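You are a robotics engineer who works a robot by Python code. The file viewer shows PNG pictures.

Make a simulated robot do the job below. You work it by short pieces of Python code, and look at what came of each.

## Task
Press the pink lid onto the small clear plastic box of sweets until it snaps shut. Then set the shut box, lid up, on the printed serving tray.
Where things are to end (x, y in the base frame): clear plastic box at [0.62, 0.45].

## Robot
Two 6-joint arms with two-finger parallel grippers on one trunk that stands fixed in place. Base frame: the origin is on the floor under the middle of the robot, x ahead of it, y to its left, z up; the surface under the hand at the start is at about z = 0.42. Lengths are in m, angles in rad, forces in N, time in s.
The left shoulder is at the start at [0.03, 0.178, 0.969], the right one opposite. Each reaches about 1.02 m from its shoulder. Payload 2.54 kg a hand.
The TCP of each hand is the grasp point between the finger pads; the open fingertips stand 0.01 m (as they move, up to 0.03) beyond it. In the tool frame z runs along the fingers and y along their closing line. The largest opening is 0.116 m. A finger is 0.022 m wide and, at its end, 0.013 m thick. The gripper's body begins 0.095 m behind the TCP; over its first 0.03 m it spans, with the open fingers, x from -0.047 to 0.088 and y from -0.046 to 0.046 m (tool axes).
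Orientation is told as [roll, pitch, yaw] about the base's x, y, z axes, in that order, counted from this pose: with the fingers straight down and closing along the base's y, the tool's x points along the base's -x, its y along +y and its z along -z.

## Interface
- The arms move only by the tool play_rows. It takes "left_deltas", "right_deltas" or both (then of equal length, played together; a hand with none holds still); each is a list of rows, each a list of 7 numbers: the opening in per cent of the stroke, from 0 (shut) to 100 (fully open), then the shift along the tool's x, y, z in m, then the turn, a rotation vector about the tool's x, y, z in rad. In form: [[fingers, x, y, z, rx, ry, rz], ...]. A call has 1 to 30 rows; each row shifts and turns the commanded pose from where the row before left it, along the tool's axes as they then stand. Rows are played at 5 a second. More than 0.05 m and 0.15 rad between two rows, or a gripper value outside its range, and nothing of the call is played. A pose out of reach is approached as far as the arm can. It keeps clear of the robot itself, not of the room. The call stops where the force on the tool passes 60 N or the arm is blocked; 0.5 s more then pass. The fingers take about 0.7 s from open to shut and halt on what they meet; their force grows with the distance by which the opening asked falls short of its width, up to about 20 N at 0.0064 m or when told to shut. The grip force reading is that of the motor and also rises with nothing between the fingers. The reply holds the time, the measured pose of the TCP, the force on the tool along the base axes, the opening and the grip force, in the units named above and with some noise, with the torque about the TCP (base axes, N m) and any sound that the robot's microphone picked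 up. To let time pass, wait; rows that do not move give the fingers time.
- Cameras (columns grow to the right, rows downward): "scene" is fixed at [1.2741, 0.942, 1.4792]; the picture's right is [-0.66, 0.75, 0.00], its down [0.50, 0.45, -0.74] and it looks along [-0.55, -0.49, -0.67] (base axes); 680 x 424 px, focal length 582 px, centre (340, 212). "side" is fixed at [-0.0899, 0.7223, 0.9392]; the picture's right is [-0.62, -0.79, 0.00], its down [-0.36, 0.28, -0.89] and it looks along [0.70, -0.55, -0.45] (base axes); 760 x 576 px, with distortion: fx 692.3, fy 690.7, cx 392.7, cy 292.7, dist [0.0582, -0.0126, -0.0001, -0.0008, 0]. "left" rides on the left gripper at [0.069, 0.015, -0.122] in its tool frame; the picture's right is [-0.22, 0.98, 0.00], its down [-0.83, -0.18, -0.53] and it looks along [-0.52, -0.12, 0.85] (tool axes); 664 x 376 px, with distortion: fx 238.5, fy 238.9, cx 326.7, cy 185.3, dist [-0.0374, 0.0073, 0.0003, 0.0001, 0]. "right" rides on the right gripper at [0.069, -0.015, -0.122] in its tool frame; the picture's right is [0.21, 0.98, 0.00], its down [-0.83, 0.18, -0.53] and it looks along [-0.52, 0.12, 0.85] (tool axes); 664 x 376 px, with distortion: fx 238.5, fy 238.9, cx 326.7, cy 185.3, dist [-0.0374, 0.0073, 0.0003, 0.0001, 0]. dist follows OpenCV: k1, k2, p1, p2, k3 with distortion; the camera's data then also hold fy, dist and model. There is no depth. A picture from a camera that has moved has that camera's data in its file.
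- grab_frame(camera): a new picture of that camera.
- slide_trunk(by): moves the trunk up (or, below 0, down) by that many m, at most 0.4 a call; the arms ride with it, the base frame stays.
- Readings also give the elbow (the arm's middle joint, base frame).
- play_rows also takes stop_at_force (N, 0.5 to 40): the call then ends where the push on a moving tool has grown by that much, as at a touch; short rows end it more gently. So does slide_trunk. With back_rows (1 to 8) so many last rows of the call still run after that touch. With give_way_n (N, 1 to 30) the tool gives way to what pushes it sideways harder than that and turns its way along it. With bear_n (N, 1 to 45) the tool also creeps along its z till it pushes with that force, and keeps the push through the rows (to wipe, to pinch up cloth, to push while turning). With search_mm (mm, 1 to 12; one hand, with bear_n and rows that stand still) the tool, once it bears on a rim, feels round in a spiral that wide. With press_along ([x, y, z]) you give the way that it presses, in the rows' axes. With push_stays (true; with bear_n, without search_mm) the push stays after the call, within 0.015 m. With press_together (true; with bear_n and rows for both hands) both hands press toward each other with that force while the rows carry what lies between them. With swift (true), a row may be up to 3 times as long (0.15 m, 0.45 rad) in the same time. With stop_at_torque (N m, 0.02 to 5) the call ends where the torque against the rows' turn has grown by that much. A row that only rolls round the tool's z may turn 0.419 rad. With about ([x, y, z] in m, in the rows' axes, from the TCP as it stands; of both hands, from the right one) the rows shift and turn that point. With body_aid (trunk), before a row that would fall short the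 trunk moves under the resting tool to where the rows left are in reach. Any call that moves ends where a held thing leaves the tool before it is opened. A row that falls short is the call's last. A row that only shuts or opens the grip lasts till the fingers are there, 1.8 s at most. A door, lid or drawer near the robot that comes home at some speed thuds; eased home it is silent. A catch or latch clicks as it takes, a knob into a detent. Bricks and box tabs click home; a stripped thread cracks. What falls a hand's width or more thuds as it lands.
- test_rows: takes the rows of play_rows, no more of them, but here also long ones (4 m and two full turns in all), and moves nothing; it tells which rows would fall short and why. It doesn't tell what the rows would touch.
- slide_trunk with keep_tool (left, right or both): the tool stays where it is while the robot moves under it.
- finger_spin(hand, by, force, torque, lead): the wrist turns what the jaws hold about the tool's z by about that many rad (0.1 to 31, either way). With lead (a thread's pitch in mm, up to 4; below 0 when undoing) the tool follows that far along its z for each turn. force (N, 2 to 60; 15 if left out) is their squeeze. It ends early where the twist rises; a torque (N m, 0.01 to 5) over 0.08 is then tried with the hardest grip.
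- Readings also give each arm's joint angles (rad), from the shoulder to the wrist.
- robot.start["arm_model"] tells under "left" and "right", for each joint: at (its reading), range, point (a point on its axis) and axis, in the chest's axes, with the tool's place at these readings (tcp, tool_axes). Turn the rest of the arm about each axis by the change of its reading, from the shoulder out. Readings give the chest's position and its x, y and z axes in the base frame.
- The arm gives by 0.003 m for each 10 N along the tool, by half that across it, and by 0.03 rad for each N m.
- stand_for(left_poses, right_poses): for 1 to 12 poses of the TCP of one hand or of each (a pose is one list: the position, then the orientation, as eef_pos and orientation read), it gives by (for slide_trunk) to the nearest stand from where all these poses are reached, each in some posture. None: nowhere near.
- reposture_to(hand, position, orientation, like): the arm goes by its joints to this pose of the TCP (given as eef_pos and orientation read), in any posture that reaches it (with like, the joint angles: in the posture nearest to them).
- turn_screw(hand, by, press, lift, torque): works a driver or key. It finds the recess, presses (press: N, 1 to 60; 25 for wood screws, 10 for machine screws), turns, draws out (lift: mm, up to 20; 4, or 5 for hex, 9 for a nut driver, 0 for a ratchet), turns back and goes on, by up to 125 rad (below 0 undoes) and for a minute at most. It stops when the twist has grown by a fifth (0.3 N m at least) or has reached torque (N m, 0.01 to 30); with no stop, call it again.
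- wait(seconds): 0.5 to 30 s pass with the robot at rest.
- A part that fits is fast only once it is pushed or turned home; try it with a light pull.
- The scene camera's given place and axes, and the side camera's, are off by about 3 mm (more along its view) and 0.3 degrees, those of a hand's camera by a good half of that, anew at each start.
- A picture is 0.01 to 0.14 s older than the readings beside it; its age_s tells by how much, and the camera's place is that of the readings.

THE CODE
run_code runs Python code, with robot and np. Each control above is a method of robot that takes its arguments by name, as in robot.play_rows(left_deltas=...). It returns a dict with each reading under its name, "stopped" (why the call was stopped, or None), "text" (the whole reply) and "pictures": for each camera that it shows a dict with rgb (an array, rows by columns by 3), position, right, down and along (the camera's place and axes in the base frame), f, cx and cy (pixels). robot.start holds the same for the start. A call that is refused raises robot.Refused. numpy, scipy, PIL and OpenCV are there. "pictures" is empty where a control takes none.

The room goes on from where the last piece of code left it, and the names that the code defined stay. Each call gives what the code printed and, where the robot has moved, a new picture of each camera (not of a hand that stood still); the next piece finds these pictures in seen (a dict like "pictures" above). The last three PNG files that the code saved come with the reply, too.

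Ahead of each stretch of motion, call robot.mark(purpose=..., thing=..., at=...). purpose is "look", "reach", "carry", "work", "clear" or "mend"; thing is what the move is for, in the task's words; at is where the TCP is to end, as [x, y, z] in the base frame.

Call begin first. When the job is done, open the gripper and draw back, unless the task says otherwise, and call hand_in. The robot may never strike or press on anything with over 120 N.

Request:
begin()

```text
The code runs in /workdir/runs/start0.
time: 0.0
left_eef_pos: [0.4364, 0.4056, 0.7505]
left_orientation: [0.0, 0.002, -0.001]
left_contact_force: [0.2, -0.5, -0.2]
left_moment: [-0.01, 0.0, 0.0]
left_width: 0.1163
left_gripper_force: 0.1
left_joint angles: [0.511, 0.546, 0.0, 2.559, 0.0, 1.569, -0.511]
left_elbow: [0.1897, 0.2653, 1.2693]
right_eef_pos: [0.5532, -0.0897, 0.7164]
right_orientation: [-0.001, 0.002, 0.0]
right_contact_force: [-0.9, 0.3, -0.2]
right_moment: [0.0, 0.02, -0.02]
right_width: 0.1162
right_gripper_force: 0.0
right_joint angles: [-0.166, 0.737, 0.0, 2.519, 0.0, 1.569, 0.166]
right_elbow: [0.2638, -0.1418, 1.2302]
trunk travel left (down, up): [-0.016, 0.524]
chest position: [0.0023, 0.0006, 0.9676]
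chest axes: [[1.0, -0.0002, -0.003], [0.0002, 1.0, -0.001], [0.003, 0.001, 1.0]]
at 0 s; pictures: scene, right, left, side
```

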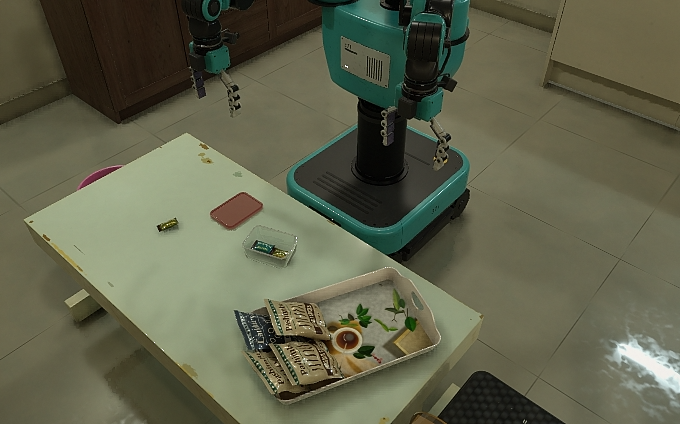

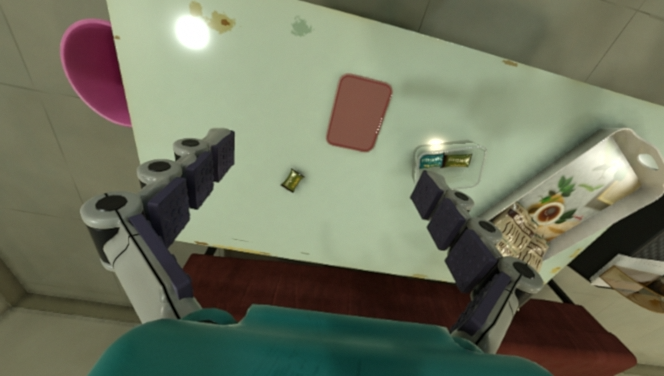

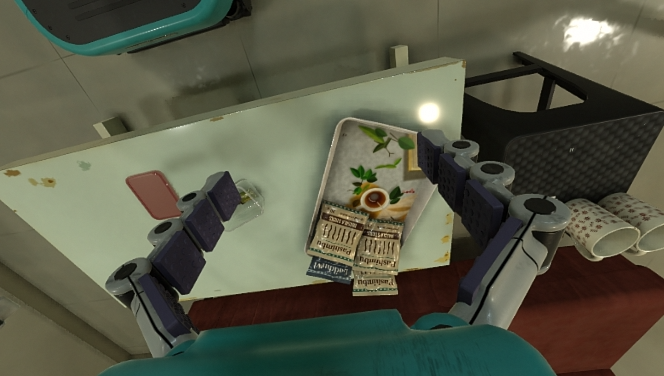

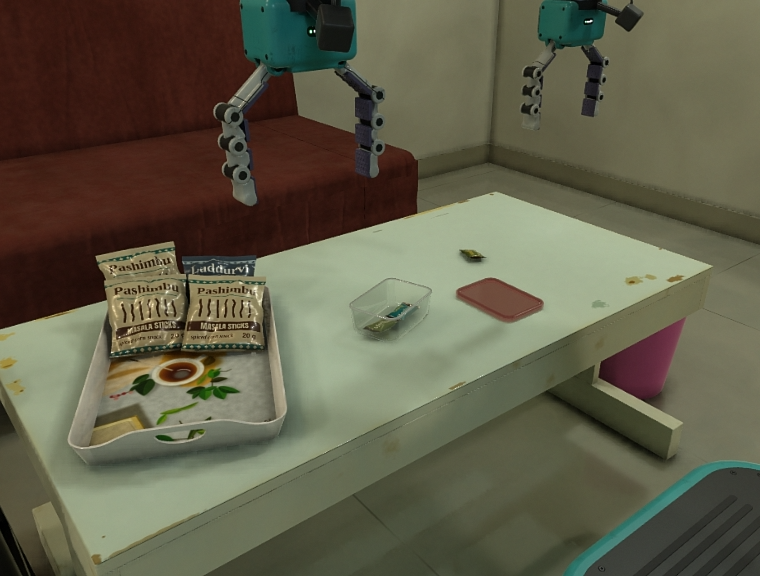

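```python
import cv2, numpy as np
from PIL import Image
S=robot.start
print(S.keys())
print(S['arm_model'])
P=S['pictures']
for k,v in P.items():
    print(k,{a:(b if a!='rgb' else b.shape) for a,b in v.items()})
def crop(p,box,sc,name):
    im=p['rgb'] if isinstance(p,dict) else p
    x0,y0,x1,y1=box
    c=cv2.resize(np.ascontiguousarray(im[y0:y1,x0:x1]),None,fx=sc,fy=sc,interpolation=cv2.INTER_CUBIC)
    Image.fromarray(c).save(name)
crop(P['side'],(330,235,570,355),5,'a.png')
crop(P['scene'],(190,175,320,285),8,'b.png')
crop(P['right'],(310,55,510,205),6,'c.png')
```

```text
dict_keys(['stopped', 'text', 'time', 'left_eef_pos', 'left_orientation', 'left_contact_force', 'left_moment', 'left_width', 'left_gripper_force', 'left_joint angles', 'left_elbow', 'right_eef_pos', 'right_orientation', 'right_contact_force', 'right_moment', 'right_width', 'right_gripper_force', 'right_joint angles', 'right_elbow', 'trunk travel left (down, up)', 'chest position', 'chest axes', 'pictures', 'arm_model'])
{'left': {'at': [0.51138, 0.54576, 0.0, 2.55953, 0.00087, 1.56905, -0.51156], 'range': [[-2.25147, 2.25147], [-0.90757, 1.46608], [0.0, 0.0], [0.48869, 2.9147], [-2.86234, 2.86234], [-2.00713, 2.00713], [-3.00197, 3.00197]], 'point': [[0.0276, 0.1774, -0.1622], [0.0271, 0.1772, 0.0016], [0.0749, 0.2041, 0.0924], [0.1863, 0.2667, 0.3043], [0.3436, 0.3548, 0.0323], [0.4308, 0.4037, 0.0326], [0.4312, 0.4038, -0.0324]], 'axis': [[-0.003, -0.001, 1.0], [0.0, 0.0, 0.0], [0.0, 0.0, 0.0], [0.0, 0.0, 0.0], [-0.8721, -0.4894, -0.003], [-0.4894, 0.8721, -0.0015], [-0.0049, -0.0011, 1.0]], 'slides': [False, False, False, False, False, False, False], 'tcp': [0.432, 0.404, -0.2124], 'tool_axes': [[-1.0, 0.0002, -0.0049], [0.0002, 1.0, 0.0011], [0.0049, 0.0011, -1.0]]}, 'right': {'at': [-0.16546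, 0.73705, 0.0, 2.51938, -0.00035, 1.5687, 0.16563], 'range': [[-2.25147, 2.25147], [-0.90757, 1.46608], [0.0, 0.0], [0.48869, 2.9147], [-2.86234, 2.86234], [-2.00713, 2.00713], [-3.00197, 3.00197]], 'point': [[0.0276, -0.1789, -0.1625], [0.0271, -0.1791, 0.0012], [0.0972, -0.1674, 0.08], [0.2608, -0.1402, 0.2638], [0.4492, -0.1086, -0.0009], [0.5479, -0.0921, -0.0006], [0.5482, -0.0921, -0.0656]], 'axis': [[0.003, 0.001, -1.0], [0.0, 0.0, 0.0], [0.0, 0.0, 0.0], [0.0, 0.0, 0.0], [0.9864, 0.1646, 0.0031], [-0.1646, 0.9864, 0.0001], [0.005, 0.001, -1.0]], 'slides': [False, False, False, False, False, False, False], 'tcp': [0.5491, -0.0919, -0.2455], 'tool_axes': [[-1.0, 0.0002, -0.005], [0.0002, 1.0, 0.001], [0.005, 0.001, -1.0]]}}
scene {'position': array([1.2741, 0.942 , 1.4792]), 'right': array([-0.6639,  0.7478,  0.    ]), 'down': array([ 0.5044,  0.4479, -0.7382]), 'along': array([-0.552 , -0.4901, -0.6745]), 'f': 582.5, 'cx': 340.0, 'cy': 212.0, 'age_s': 0.047, 'rgb': (424, 680, 3)}
right {'position': array([ 0.4854, -0.1049,  0.8395]), 'right': array([-2.145e-01,  9.767e-01, -7.000e-04]), 'down': array([0.8265, 0.1819, 0.5327]), 'along': array([ 0.5205,  0.1137, -0.8463]), 'f': 238.5, 'cx': 326.7, 'cy': 185.3, 'fy': 238.9, 'dist': array([-0.0374,  0.0073,  0.0003,  0.0001,  0.    ]), 'model': 'radial', 'age_s': 0.03, 'rgb': (376, 664, 3)}
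left {'position': array([0.3683, 0.4232, 0.8723]), 'right': array([2.142e-01, 9.768e-01, 2.000e-04]), 'down': array([ 0.8268, -0.1814,  0.5324]), 'along': array([ 0.5201, -0.1139, -0.8465]), 'f': 238.5, 'cx': 326.7, 'cy': 185.3, 'fy': 238.9, 'dist': array([-0.0374,  0.0073,  0.0003,  0.0001,  0.    ]), 'model': 'radial', 'age_s': 0.02, 'rgb': (376, 664, 3)}
side {'position': array([-0.0899,  0.7223,  0.9392]), 'right': array([-0.6169, -0.7871,  0.    ]), 'down': array([-0.3559,  0.2789, -0.892 ]), 'along': array([ 0.702 , -0.5502, -0.4521]), 'f': 692.3, 'cx': 392.7, 'cy': 292.7, 'fy': 690.7, 'dist': array([ 0.0582, -0.0126, -0.0001, -0.0008,  0.    ]), 'model': 'radial', 'age_s': 0.039, 'rgb': (576, 760, 3)}
at 0 s; pictures: a.png, b.png, c.png
```

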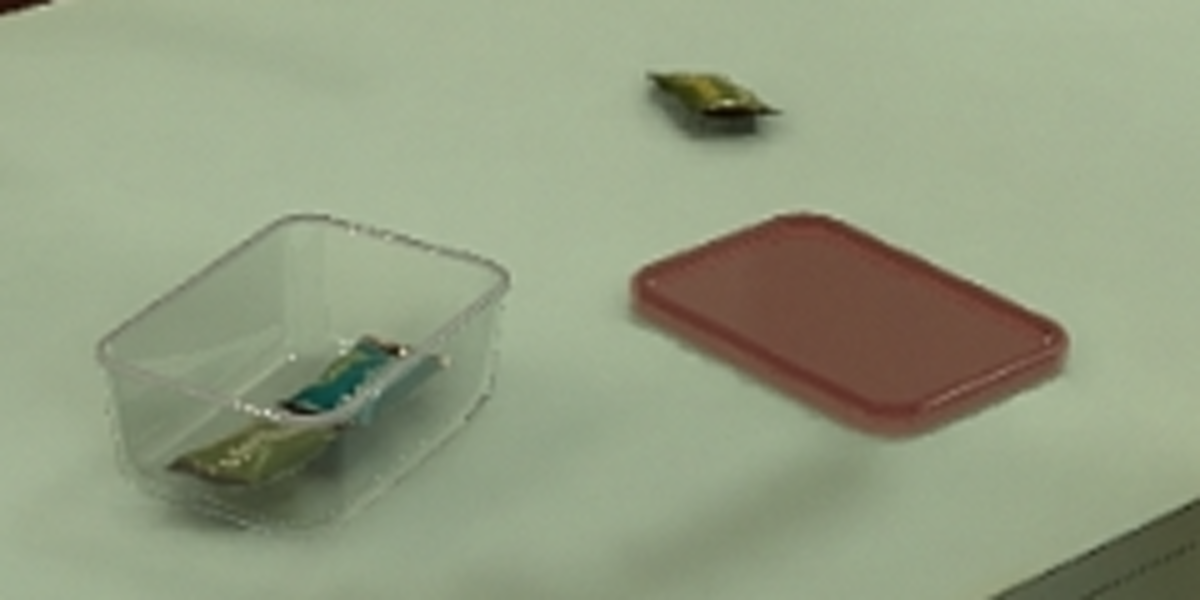

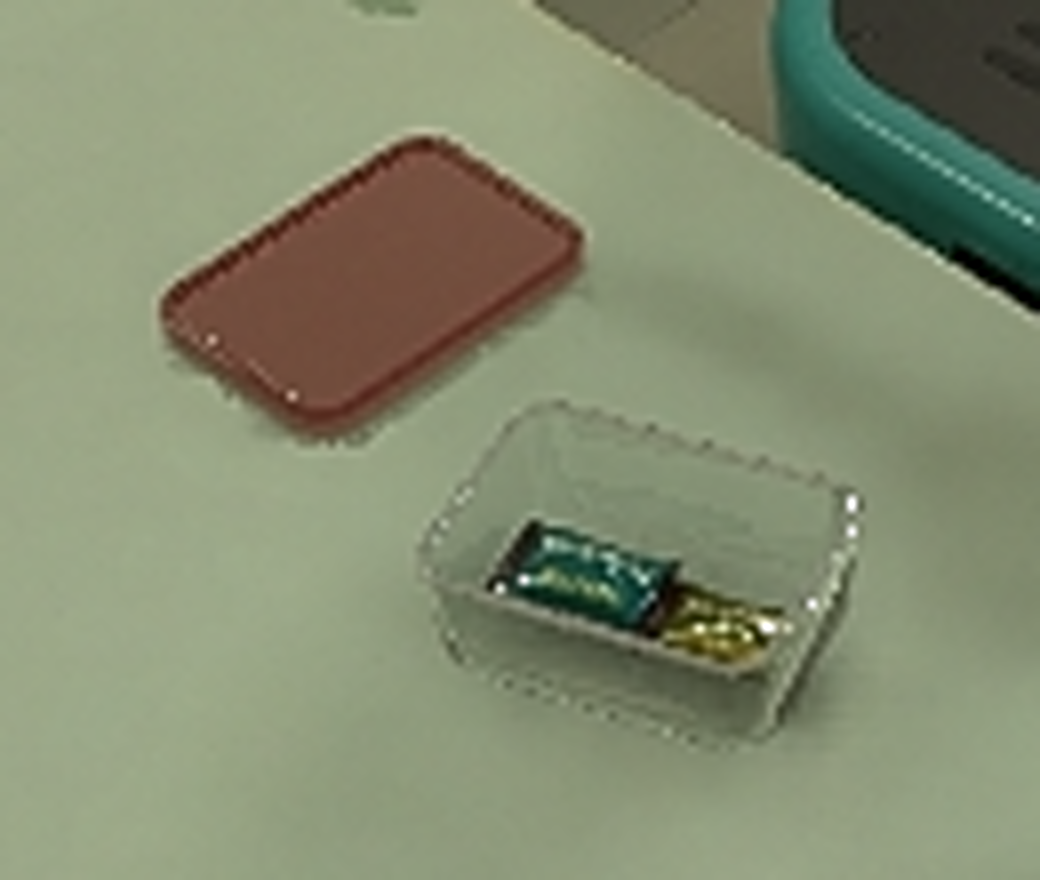

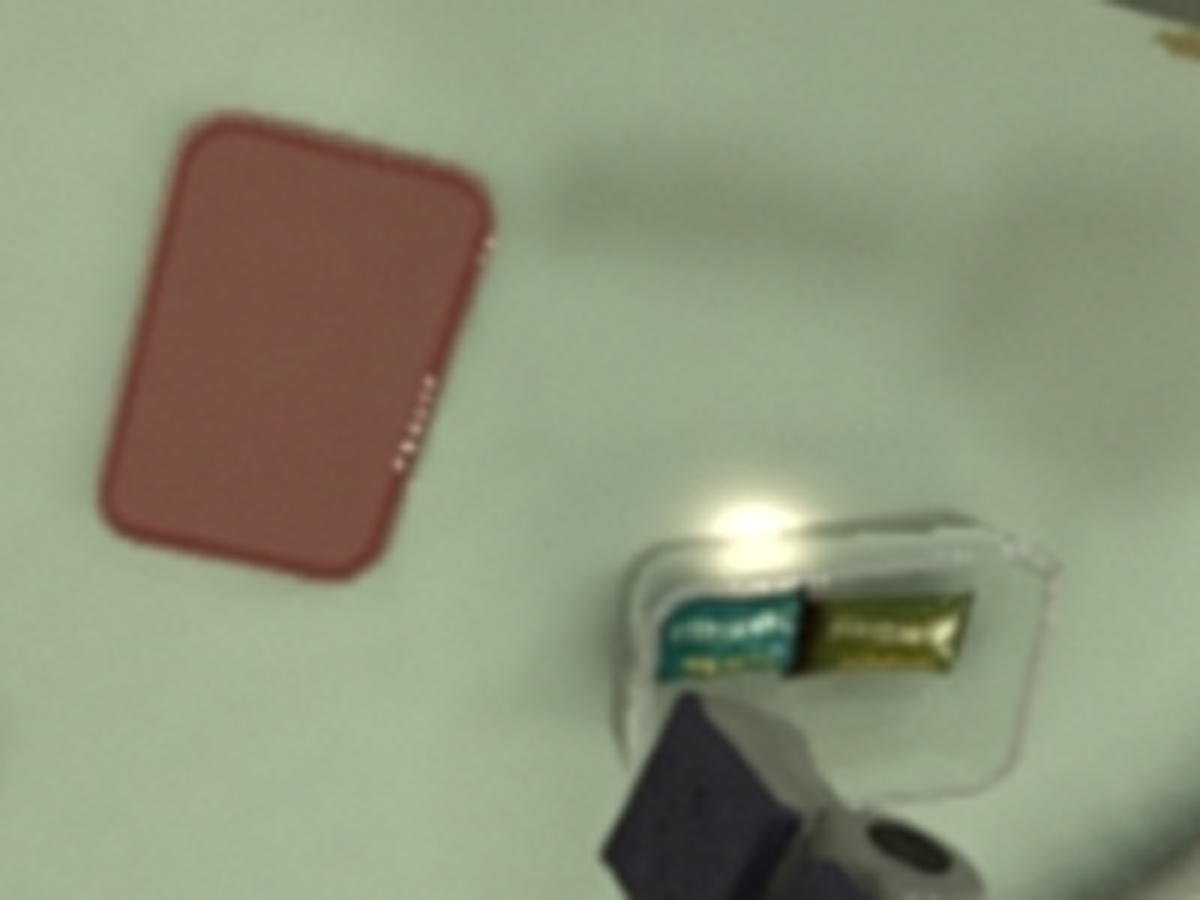

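```python
def Kd(c):
    K=np.array([[c['f'],0,c['cx']],[0,c.get('fy',c['f']),c['cy']],[0,0,1.]])
    return K,np.array(c.get('dist',np.zeros(5)),float)
def Rc(c): return np.array([c['right'],c['down'],c['along']],float)
def proj(c,X):
    X=np.atleast_2d(np.array(X,float)); K,d=Kd(c)
    Y=(X-c['position'])@Rc(c).T
    x=Y[:,0]/Y[:,2]; y=Y[:,1]/Y[:,2]; r2=x*x+y*y
    k=1+d[0]*r2+d[1]*r2**2+d[4]*r2**3
    xd=x*k+2*d[2]*x*y+d[3]*(r2+2*x*x); yd=y*k+d[2]*(r2+2*y*y)+2*d[3]*x*y
    return np.c_[K[0,0]*xd+K[0,2],K[1,1]*yd+K[1,2]]
def ray(c,uv):
    K,d=Kd(c)
    n=cv2.undistortPointsIter(np.array(uv,float).reshape(-1,1,2),K,d,None,None,(3,50,1e-9)).reshape(-1,2)
    r=np.c_[n,np.ones(len(n))]@Rc(c)
    return r/np.linalg.norm(r,axis=1)[:,None]
def onz(c,uv,z):
    r=ray(c,uv); t=(z-c['position'][2])/r[:,2]
    return c['position']+r*t[:,None]
def tri(obs):
    A=np.zeros((3,3));b=np.zeros(3)
    for c,uv in obs:
        r=ray(c,uv)[0];M=np.eye(3)-np.outer(r,r);A+=M;b+=M@c['position']
    X=np.linalg.solve(A,b)
    return X,[np.round(proj(c,X)[0]-uv,1) for c,uv in obs]
def ortho(c,z,x0,x1,y0,y1,res=0.0004):
    # up = +x, left=+y
    xs=np.arange(x1,x0,-res); ys=np.arange(y1,y0,-res)
    X,Y=np.meshgrid(xs,ys,indexing='ij')
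    uv=proj(c,np.c_[X.ravel(),Y.ravel(),np.full(X.size,z)]).astype(np.float32)
    return cv2.remap(np.ascontiguousarray(c['rgb']),uv[:,0].reshape(X.shape),uv[:,1].reshape(X.shape),cv2.INTER_CUBIC)
np.set_printoptions(precision=4,suppress=True)
print('corner near right',tri([(P['scene'],(186.5,133)),(P['side'],(712.5,266))]))
print('corner far right',tri([(P['scene'],(24,219.5)),(P['side'],(496,192.5))]))
print('corner near left',tri([(P['scene'],(482,314)),(P['side'],(95,564)),(P['left'],(465,61))]))
print('stain',tri([(P['scene'],(238,174)),(P['side'],(600,304)),(P['right'],(301,27)),(P['left'],(84,166))]))
print('lid',tri([(P['scene'],(236.3,209.5)),(P['side'],(499.5,297.5)),(P['right'],(359.3,112.8))]))
crop(P['left'],(110,150,290,250),6,'a.png')
crop(P['side'],(50,220,320,480),4,'b.png')
crop(P['scene'],(220,250,460,415),5,'c.png')
```

```text
corner near right (array([ 0.4536, -0.4352,  0.4173]), [array([0.2, 1. ]), array([ 1.4, -1.6])])
corner far right (array([ 0.9879, -0.4342,  0.4161]), [array([0.5, 1.5]), array([ 1.2, -1.6])])
corner near left (array([0.4505, 0.6458, 0.4207]), [array([2.2, 1.5]), array([ 4. , -4.6]), array([-1. , -0.2])])
stain (array([ 0.4824, -0.1486,  0.421 ]), [array([1.8, 1.1]), array([-0. , -1.6]), array([-2.5,  0.6]), array([-0.5,  0.1])])
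lid (array([ 0.5879, -0.0302,  0.4271]), [array([2.7, 0.7]), array([ 0.8, -1.3]), array([-3. ,  2.2])])
at 0 s; pictures: a.png, b.png, c.png
```

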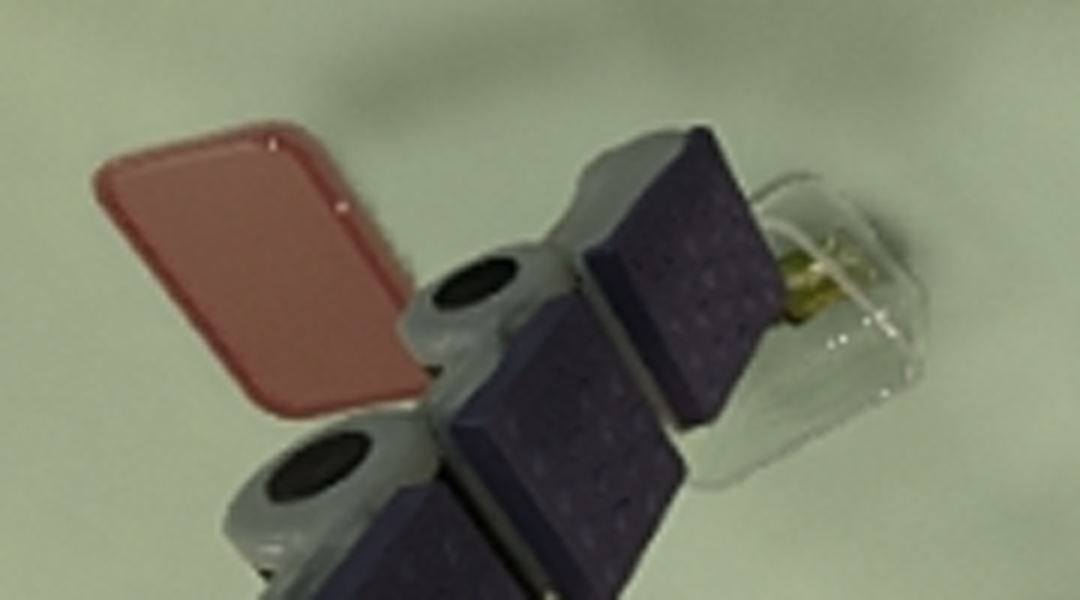

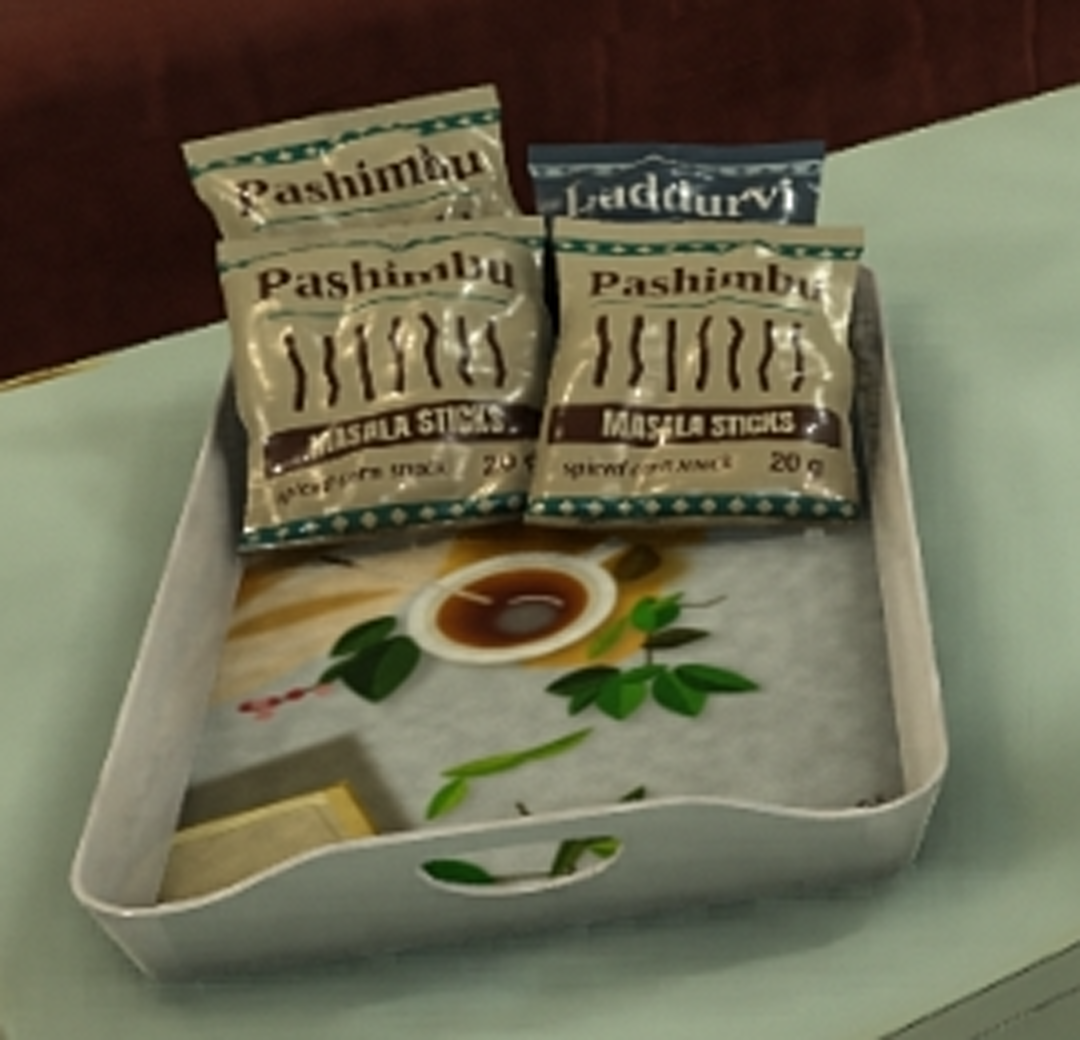

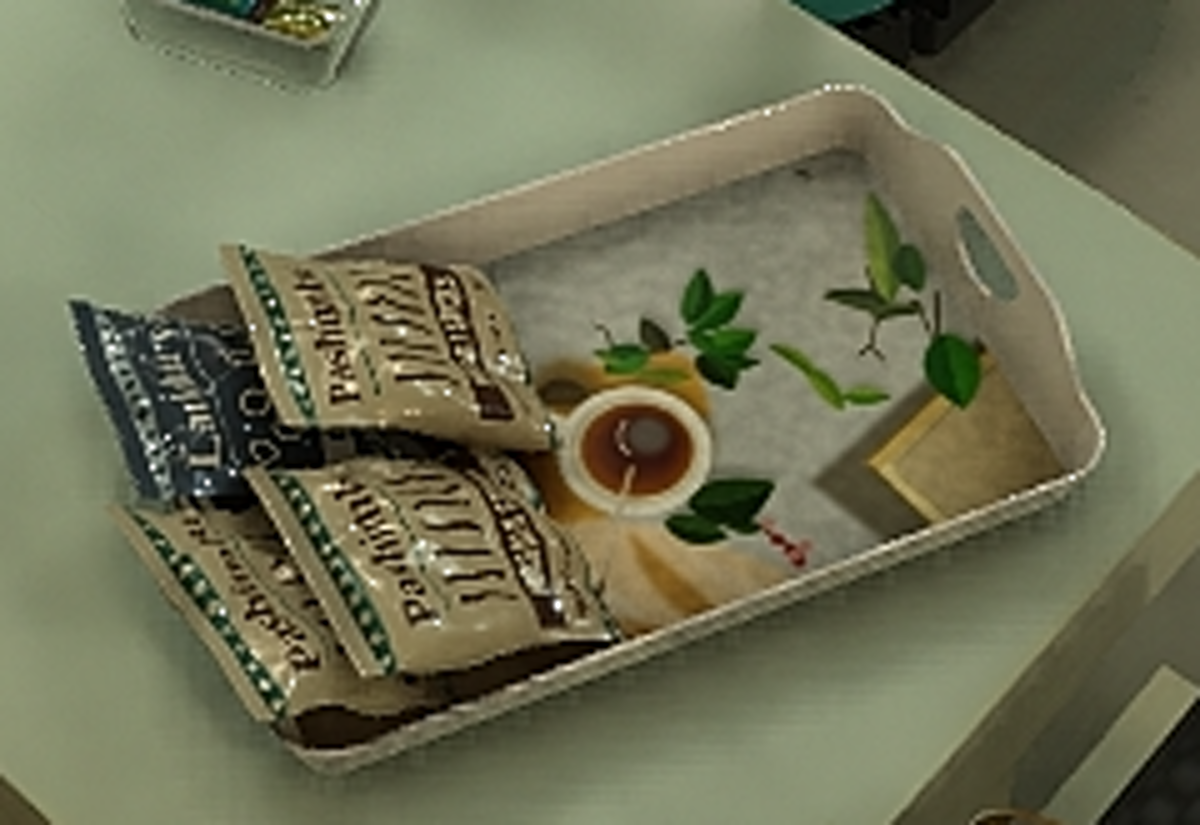

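```python
from scipy.optimize import least_squares
def cp(pts,x0,y0,sc): 
    return (np.array(pts,float)+0.5)/sc-0.5+[x0,y0]
def sdf(p,cx,cy,th,L,W,r):
    d=p[:,:2]-[cx,cy]; c,s=np.cos(th),np.sin(th)
    q=np.abs(np.c_[d@[c,s],d@[-s,c]])-[L/2-r,W/2-r]
    return np.linalg.norm(np.maximum(q,0),axis=1)+np.minimum(q.max(1),0)-r
def rr(cx,cy,th,L,W,r,z,n=8,m=12):
    pts=[]
    cs=[(1,1),(-1,1),(-1,-1),(1,-1)]
    for i,(a,b) in enumerate(cs):
        for t in np.linspace(i*np.pi/2,(i+1)*np.pi/2,n):
            pts.append([a*(L/2-r)+r*np.cos(t),b*(W/2-r)+r*np.sin(t)])
        a2,b2=cs[(i+1)%4]; t=(i+1)*np.pi/2
        e=np.array([a2*(L/2-r)+r*np.cos(t),b2*(W/2-r)+r*np.sin(t)]); s0=np.array(pts[-1])
        for u in np.linspace(0,1,m+2)[1:-1]: pts.append(s0+(e-s0)*u)
    p=np.array(pts);c,s=np.cos(th),np.sin(th)
    return np.c_[cx+p@[c,-s],cy+p@[s,c],np.full(len(p),z)]
rim={'side':cp([(100,350),(150,313),(200,277),(250,240),(280,220),(310,216),(360,227),(420,243),(480,260),(506,275),(490,300),(440,340),(390,385),(340,415),(310,420),(250,408),(180,387),(120,367)],330,235,5),
 'scene':cp([(555,403),(650,430),(760,462),(830,482),(853,505),(843,550),(812,603),(770,660),(735,670),(650,645),(560,616),(480,592),(430,575),(425,550),(465,490),(515,420)],190,175,8),
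 'right':cp([(1047,600),(1032,690),(1015,770),(975,793),(900,800),(800,580),(900,562),(1000,548),(1040,565),(640,650),(650,605),(700,588)],310,55,6),
 'left':cp([(710,490),(780,460),(850,420),(900,388),(915,360),(880,322),(820,262),(780,228)],110,150,6)}
for z in [0.455,0.46,0.465,0.47,0.475]:
  for k in rim:
    p=onz(P[k],rim[k],z)
    if k=='left':
        r=least_squares(lambda v:sdf(p,*v,0.112,0.076,0.012),[0.63,0.13,1.9])
    else:
        r=least_squares(lambda v:sdf(p,*v),[p[:,0].mean(),p[:,1].mean(),1.9,0.11,0.075,0.012])
    print(z,k,r.x,np.std(r.fun).round(4))
```

```text
0.455 side [0.651  0.1438 1.9332 0.1197 0.0855 0.0146] 0.0007
0.455 scene [0.6308 0.1394 1.9045 0.1212 0.0835 0.0151] 0.0008
0.455 right [0.6427 0.16   1.9446 0.1217 0.086  0.0124] 0.0012
0.455 left [0.6472 0.1513 1.9635] 0.0016
0.46 side [0.6433 0.1498 1.9332 0.1184 0.0846 0.0145] 0.0007
0.46 scene [0.6339 0.1433 1.9045 0.1206 0.0831 0.015 ] 0.0008
0.46 right [0.6406 0.1565 1.9446 0.1201 0.0849 0.0122] 0.0012
0.46 left [0.6436 0.154  1.9623] 0.0013
0.465 side [0.6357 0.1558 1.9332 0.1172 0.0837 0.0143] 0.0007
0.465 scene [0.6371 0.1472 1.9045 0.12   0.0827 0.015 ] 0.0008
0.465 right [0.6386 0.1531 1.9446 0.1185 0.0838 0.012 ] 0.0012
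0.465 left [0.64   0.1566 1.96  ] 0.0011
0.47 side [0.628  0.1618 1.9332 0.116  0.0828 0.0142] 0.0006
0.47 scene [0.6402 0.1511 1.9045 0.1194 0.0823 0.0149] 0.0008
0.47 right [0.6365 0.1496 1.9446 0.117  0.0827 0.0119] 0.0011
0.47 left [0.6364 0.1592 1.9559] 0.0008
0.475 side [0.6204 0.1677 1.9332 0.1147 0.0819 0.014 ] 0.0006
0.475 scene [0.6434 0.155  1.9045 0.1188 0.0819 0.0148] 0.0008
0.475 right [0.6345 0.1462 1.9446 0.1154 0.0816 0.0117] 0.0011
0.475 left [0.6328 0.1617 1.9492] 0.0007
at 0 s; pictures: none, as the robot has not moved
```

```python
from scipy import ndimage as ndi
from scipy.spatial import ConvexHull
def lidcont(c,box,up=6):
    x0,y0,x1,y1=box
    im=cv2.resize(c['rgb'][y0:y1,x0:x1].astype(np.float32),None,fx=up,fy=up,interpolation=cv2.INTER_CUBIC)
    s=im[...,0]-im[...,1]
    bg=np.median(np.r_[s[0],s[-1]]); fg=np.percentile(s,92)
    m=(s>(bg+fg)/2).astype(np.uint8)
    cs,_=cv2.findContours(m,cv2.RETR_EXTERNAL,cv2.CHAIN_APPROX_NONE)
    k=max(cs,key=cv2.contourArea)[:,0]
    return cp(k[::8],x0,y0,up)
lc={'side':lidcont(P['side'],(445,268,555,332)),'scene':lidcont(P['scene'],(202,185,272,237)),'right':lidcont(P['right'],(318,65,402,160))}
def silres(c,uv,v,z0,z1):
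    zs=np.linspace(z0,z1,5)
    return np.min([sdf(onz(c,uv,z),*v) for z in zs],axis=0)
for h in [0.006,0.009,0.012]:
  for k in lc:
    r=least_squares(lambda v:silres(P[k],lc[k],v,0.42,0.42+h),[0.588,-0.03,0,0.122,0.087,0.014])
    print(h,k,r.x,np.std(r.fun).round(4))
ims=[ortho(P[k],0.428,0.50,0.72,-0.11,0.25,0.0005) for k in ['side','scene','right','left']]
Image.fromarray(np.vstack([np.hstack(ims[:2]),np.hstack(ims[2:])])).save('a.png')
ims=[ortho(P[k],0.423,0.44,0.94,0.2,0.66,0.0008) for k in ['side','scene','left']]
for im in ims: cv2.circle(im,(int((0.66-0.45)/0.0008),int((0.94-0.62)/0.0008)),5,(255,0,0),-1)
Image.fromarray(np.hstack(ims)).save('b.png')
```

```text
0.006 side [ 0.5902 -0.0288 -0.0014  0.1265  0.0935  0.0181] 0.0005
0.006 scene [ 0.5884 -0.0409  0.0039  0.1258  0.0931  0.0168] 0.0004
0.006 right [ 0.5893 -0.0281 -0.0051  0.1247  0.0909  0.0165] 0.0002
0.009 side [ 0.588  -0.0264  0.0036  0.1221  0.0888  0.0149] 0.0003
0.009 scene [ 0.5895 -0.0394  0.0017  0.1238  0.0901  0.0152] 0.0003
0.009 right [ 0.5887 -0.0285 -0.0055  0.1235  0.09    0.0162] 0.0002
0.012 side [ 0.5858 -0.0241  0.0077  0.1177  0.084   0.0098] 0.0007
0.012 scene [ 0.5906 -0.0379 -0.0006  0.1216  0.0871  0.0132] 0.0004
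0.012 right [ 0.5881 -0.029  -0.006   0.1223  0.0891  0.0158] 0.0002
at 0 s; pictures: a.png, b.png
```

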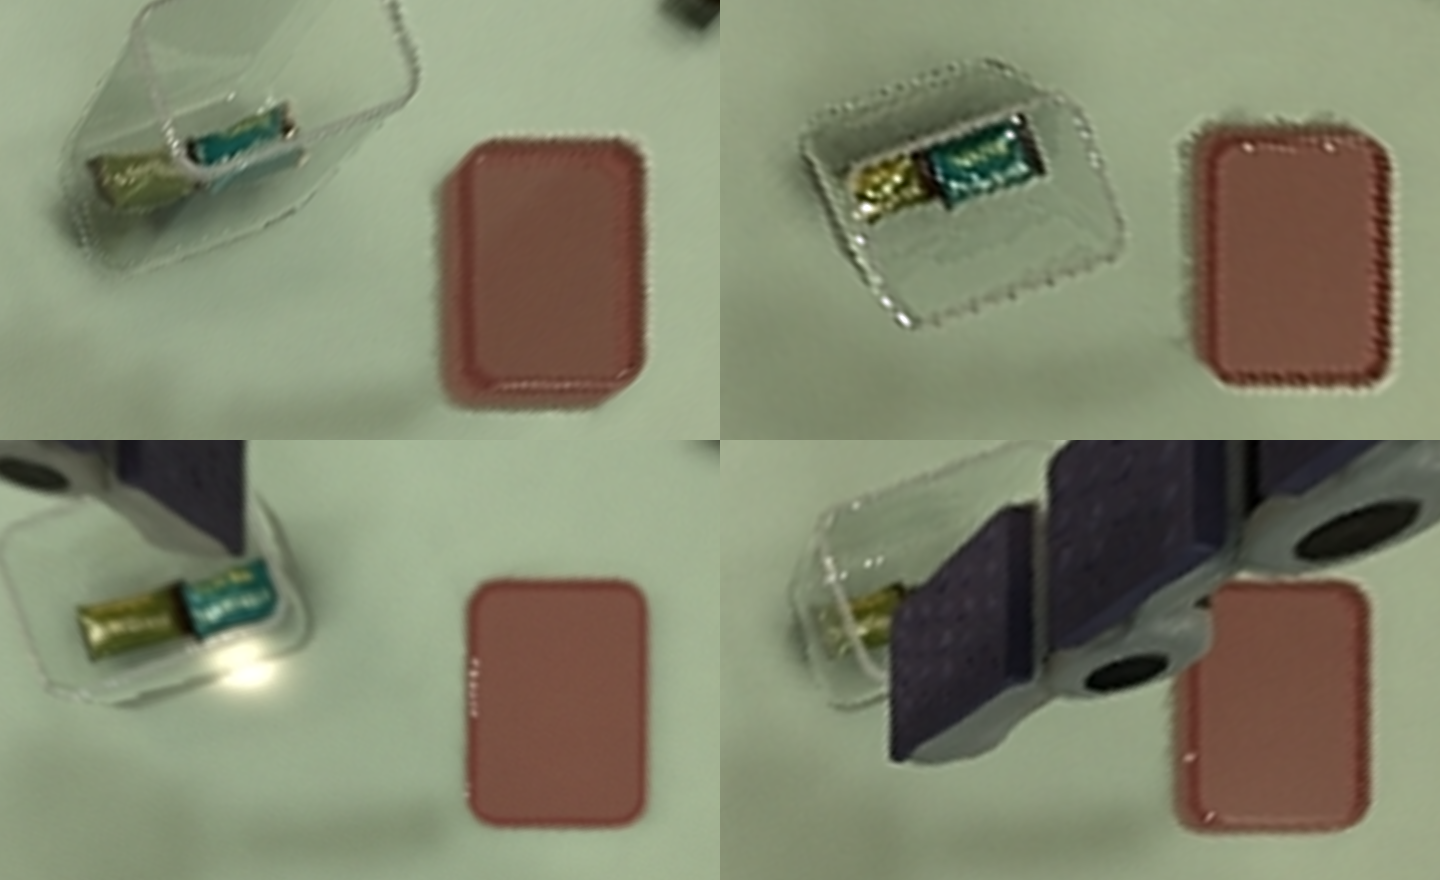

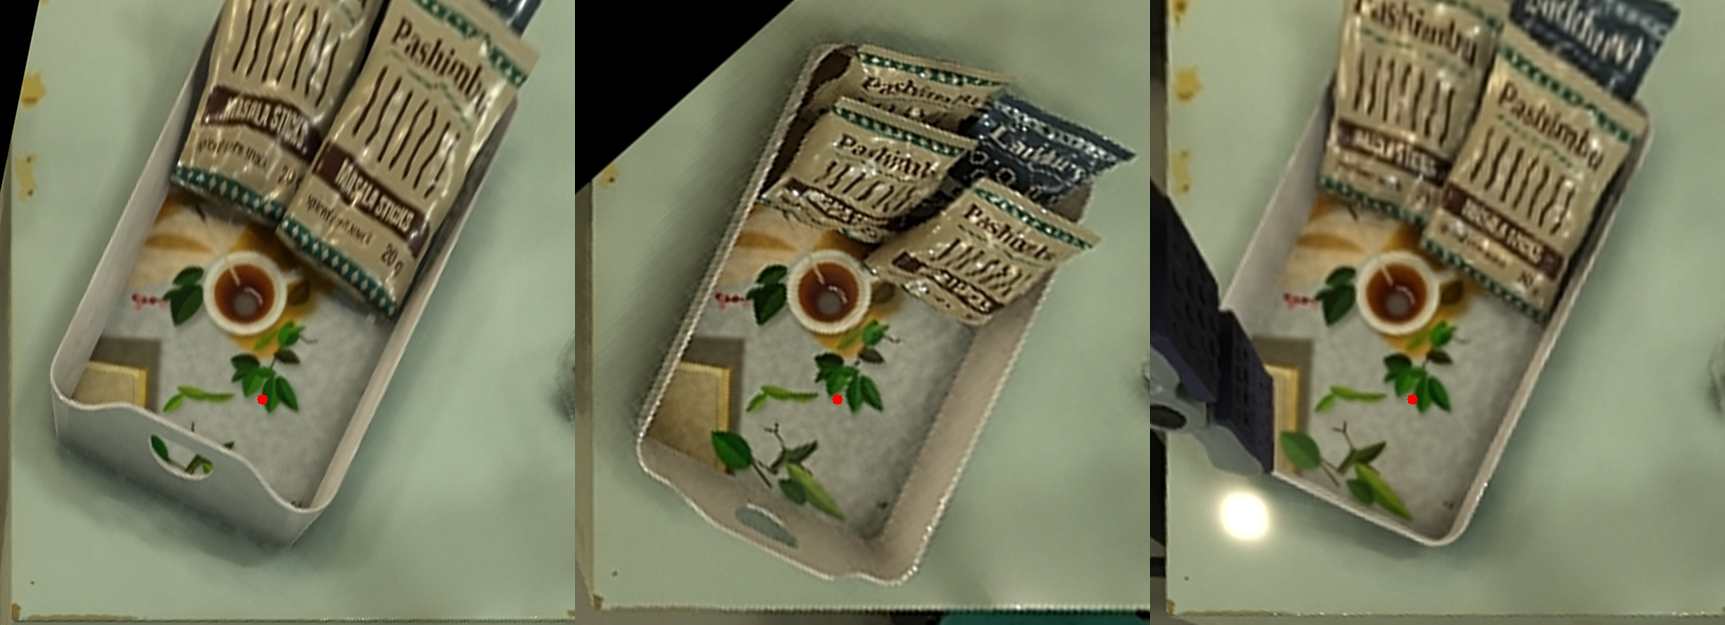

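```python
from scipy.spatial.transform import Rotation as Rot, Slerp
R0=np.diag([-1.,1,-1])
def Rof(o): return Rot.from_euler('xyz',o).as_matrix()@R0
print(robot.stand_for(right_poses=[[0.588,-0.028,0.44,0,0,0],[0.637,0.153,0.48,0,0,-1.21],[0.637,0.153,0.56,0,0,-1.21]],left_poses=[[0.637,0.153,0.45,0,0,-1.21],[0.62,0.45,0.45,0,0,-0.8],[0.62,0.45,0.58,0,0,-0.44]])['text'])
crop(P['side'],(200,40,400,220),6,'a.png')
crop(P['right'],(150,110,280,230),8,'b.png')
crop(P['right'],(390,150,520,270),8,'c.png')
for h in ['left','right']:
    R=Rof(S[h+'_orientation']);t=np.array(S[h+'_eef_pos'])
    pts=np.array([[a*0.011,b*0.058,0.01] for b in(-1,1) for a in(-1,1)])@R.T+t
    print(h,proj(P[h],pts),proj(P['side'],pts))
```

```text
by: None
left [[242.8811 198.3836]
 [229.1906 170.5756]
 [416.9679 165.9416]
 [416.2757 132.8075]] [[355.0876 170.9105]
 [368.5102 176.2833]
 [246.8325 194.6768]
 [258.9775 201.2792]]
right [[233.2876 163.6678]
 [233.7706 130.5336]
 [406.8514 196.2905]
 [420.259  168.4624]] [[580.7036 114.0343]
 [592.819  116.5519]
 [527.6442 125.842 ]
 [539.6422 128.736 ]]
at 0 s; pictures: scene, side, a.png, b.png, c.png
```

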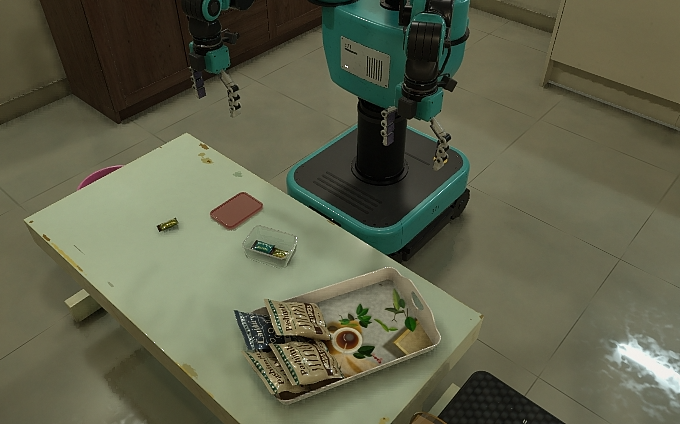

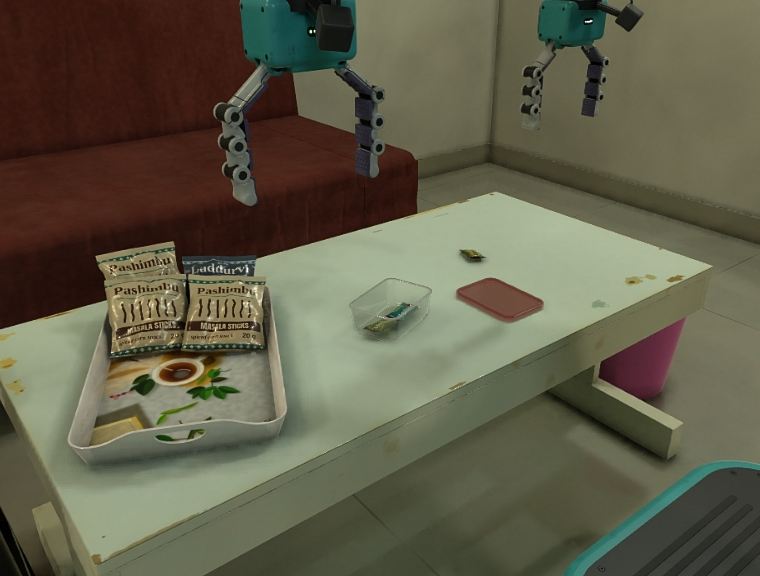

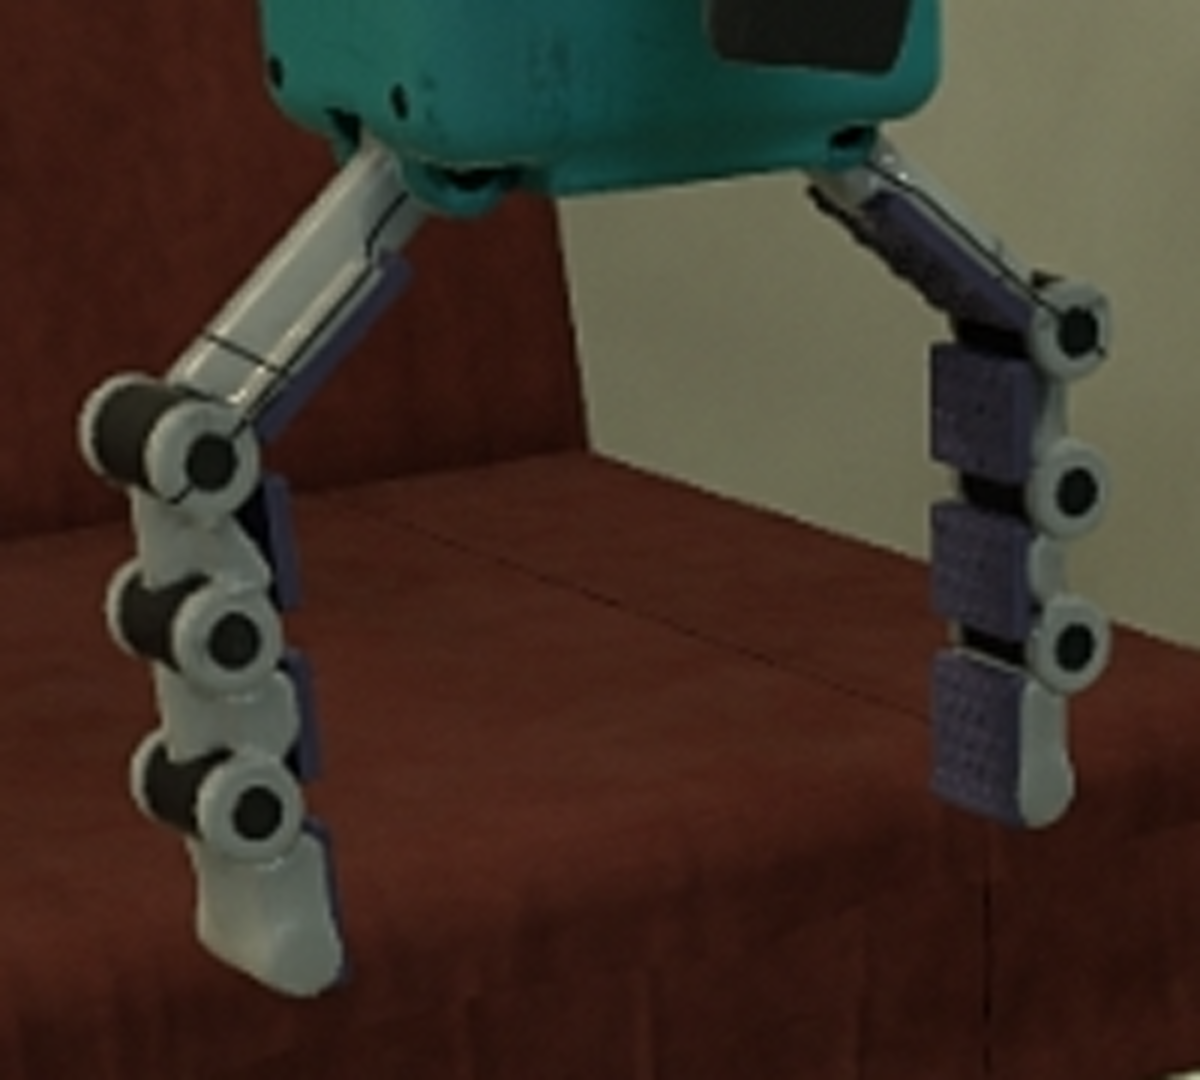

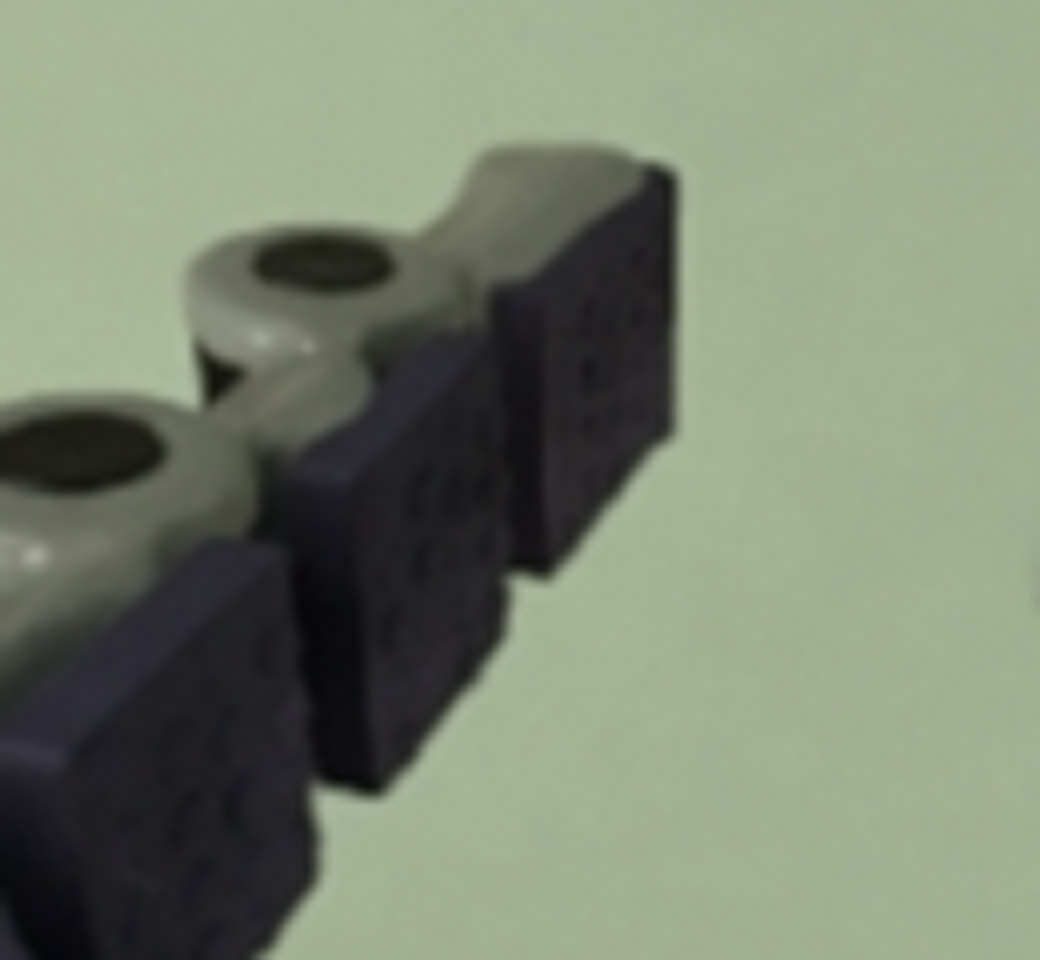

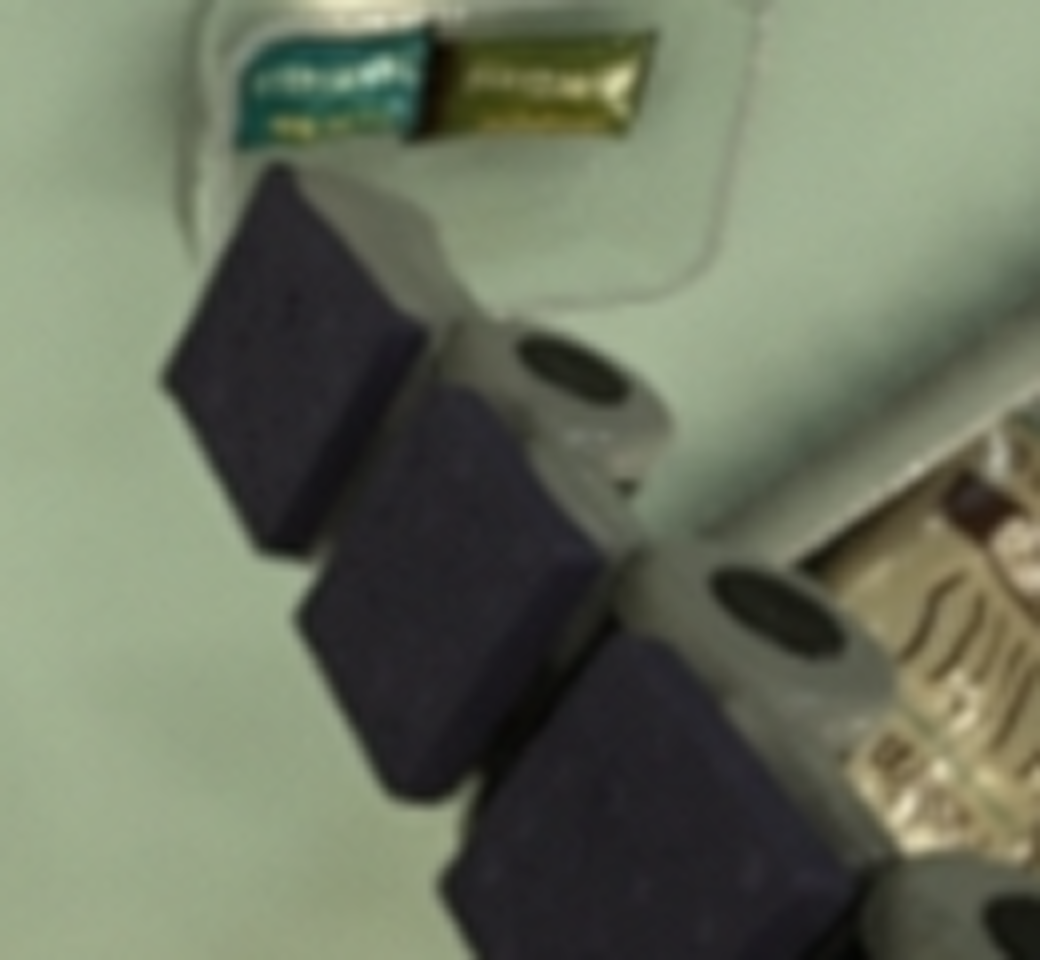

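```python
for h,ps in [('right',[[0.588,-0.028,0.44,0,0,0],[0.637,0.153,0.48,0,0,-1.21],[0.637,0.153,0.56,0,0,-1.21],[0.62,0.45,0.46,0,0,-0.8]]),('left',[[0.637,0.153,0.45,0,0,-1.21],[0.637,0.153,0.47,0,0,-1.21],[0.62,0.45,0.45,0,0,-0.8],[0.62,0.45,0.58,0,0,-0.44],[0.588,-0.028,0.44,0,0,0]])]:
    for p in ps:
        print(h,p,robot.stand_for(**{h+'_poses':[p]})['text'])
cmd={h:(np.array(S[h+'_eef_pos']),Rof(S[h+'_orientation'])) for h in ['left','right']}
def row(g,a,b):
    return [float(g)]+list(a[1].T@(b[0]-a[0]))+list(Rot.from_matrix(a[1].T@b[1]).as_rotvec())
def pose(p,yaw=0,r=0,pt=0): return (np.array(p,float),Rof([r,pt,yaw]))
def rows_through(h,wps,g=100):
    a=cmd[h];out=[]
    for b in wps: out.append(row(g,a,b));a=b
    return out
print(robot.test_rows(right_deltas=rows_through('right',[pose([0.588,-0.028,0.50]),pose([0.588,-0.028,0.435]),pose([0.6,0.0,0.52],-0.2),pose([0.637,0.153,0.52],-1.21),pose([0.637,0.153,0.47],-1.21)]))['text'])
print(robot.test_rows(left_deltas=rows_through('left',[pose([0.637,0.153,0.55],-1.21),pose([0.637,0.153,0.45],-1.21),pose([0.637,0.153,0.56],-1.21),pose([0.62,0.45,0.56],-0.44),pose([0.62,0.45,0.45],-0.44)]))['text'])
```

```text
right [0.588, -0.028, 0.44, 0, 0, 0] by: None
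right [0.637, 0.153, 0.48, 0, 0, -1.21] by: None
right [0.637, 0.153, 0.56, 0, 0, -1.21] by: 0.0
right [0.62, 0.45, 0.46, 0, 0, -0.8] by: None
left [0.637, 0.153, 0.45, 0, 0, -1.21] by: None
left [0.637, 0.153, 0.47, 0, 0, -1.21] by: None
left [0.62, 0.45, 0.45, 0, 0, -0.8] by: None
left [0.62, 0.45, 0.58, 0, 0, -0.44] by: 0.0
left [0.588, -0.028, 0.44, 0, 0, 0] by: None
right hand would fall short: row 2, 4, 5 (row 2: joint 2 at its end (1 is at the shoulder); short by 0.025 m and 0.0 rad; no clear posture reaches the last pose from here; with body_aid the robot looks for a place from which the rows are in reach)
left hand would fall short: row 2, 5 (row 2: joint 2 at its end (1 is at the shoulder); short by 0.024 m and 0.0 rad; no clear posture reaches the last pose from here; with body_aid the robot looks for a place from which the rows are in reach)
at 0 s; pictures: scene, side
```

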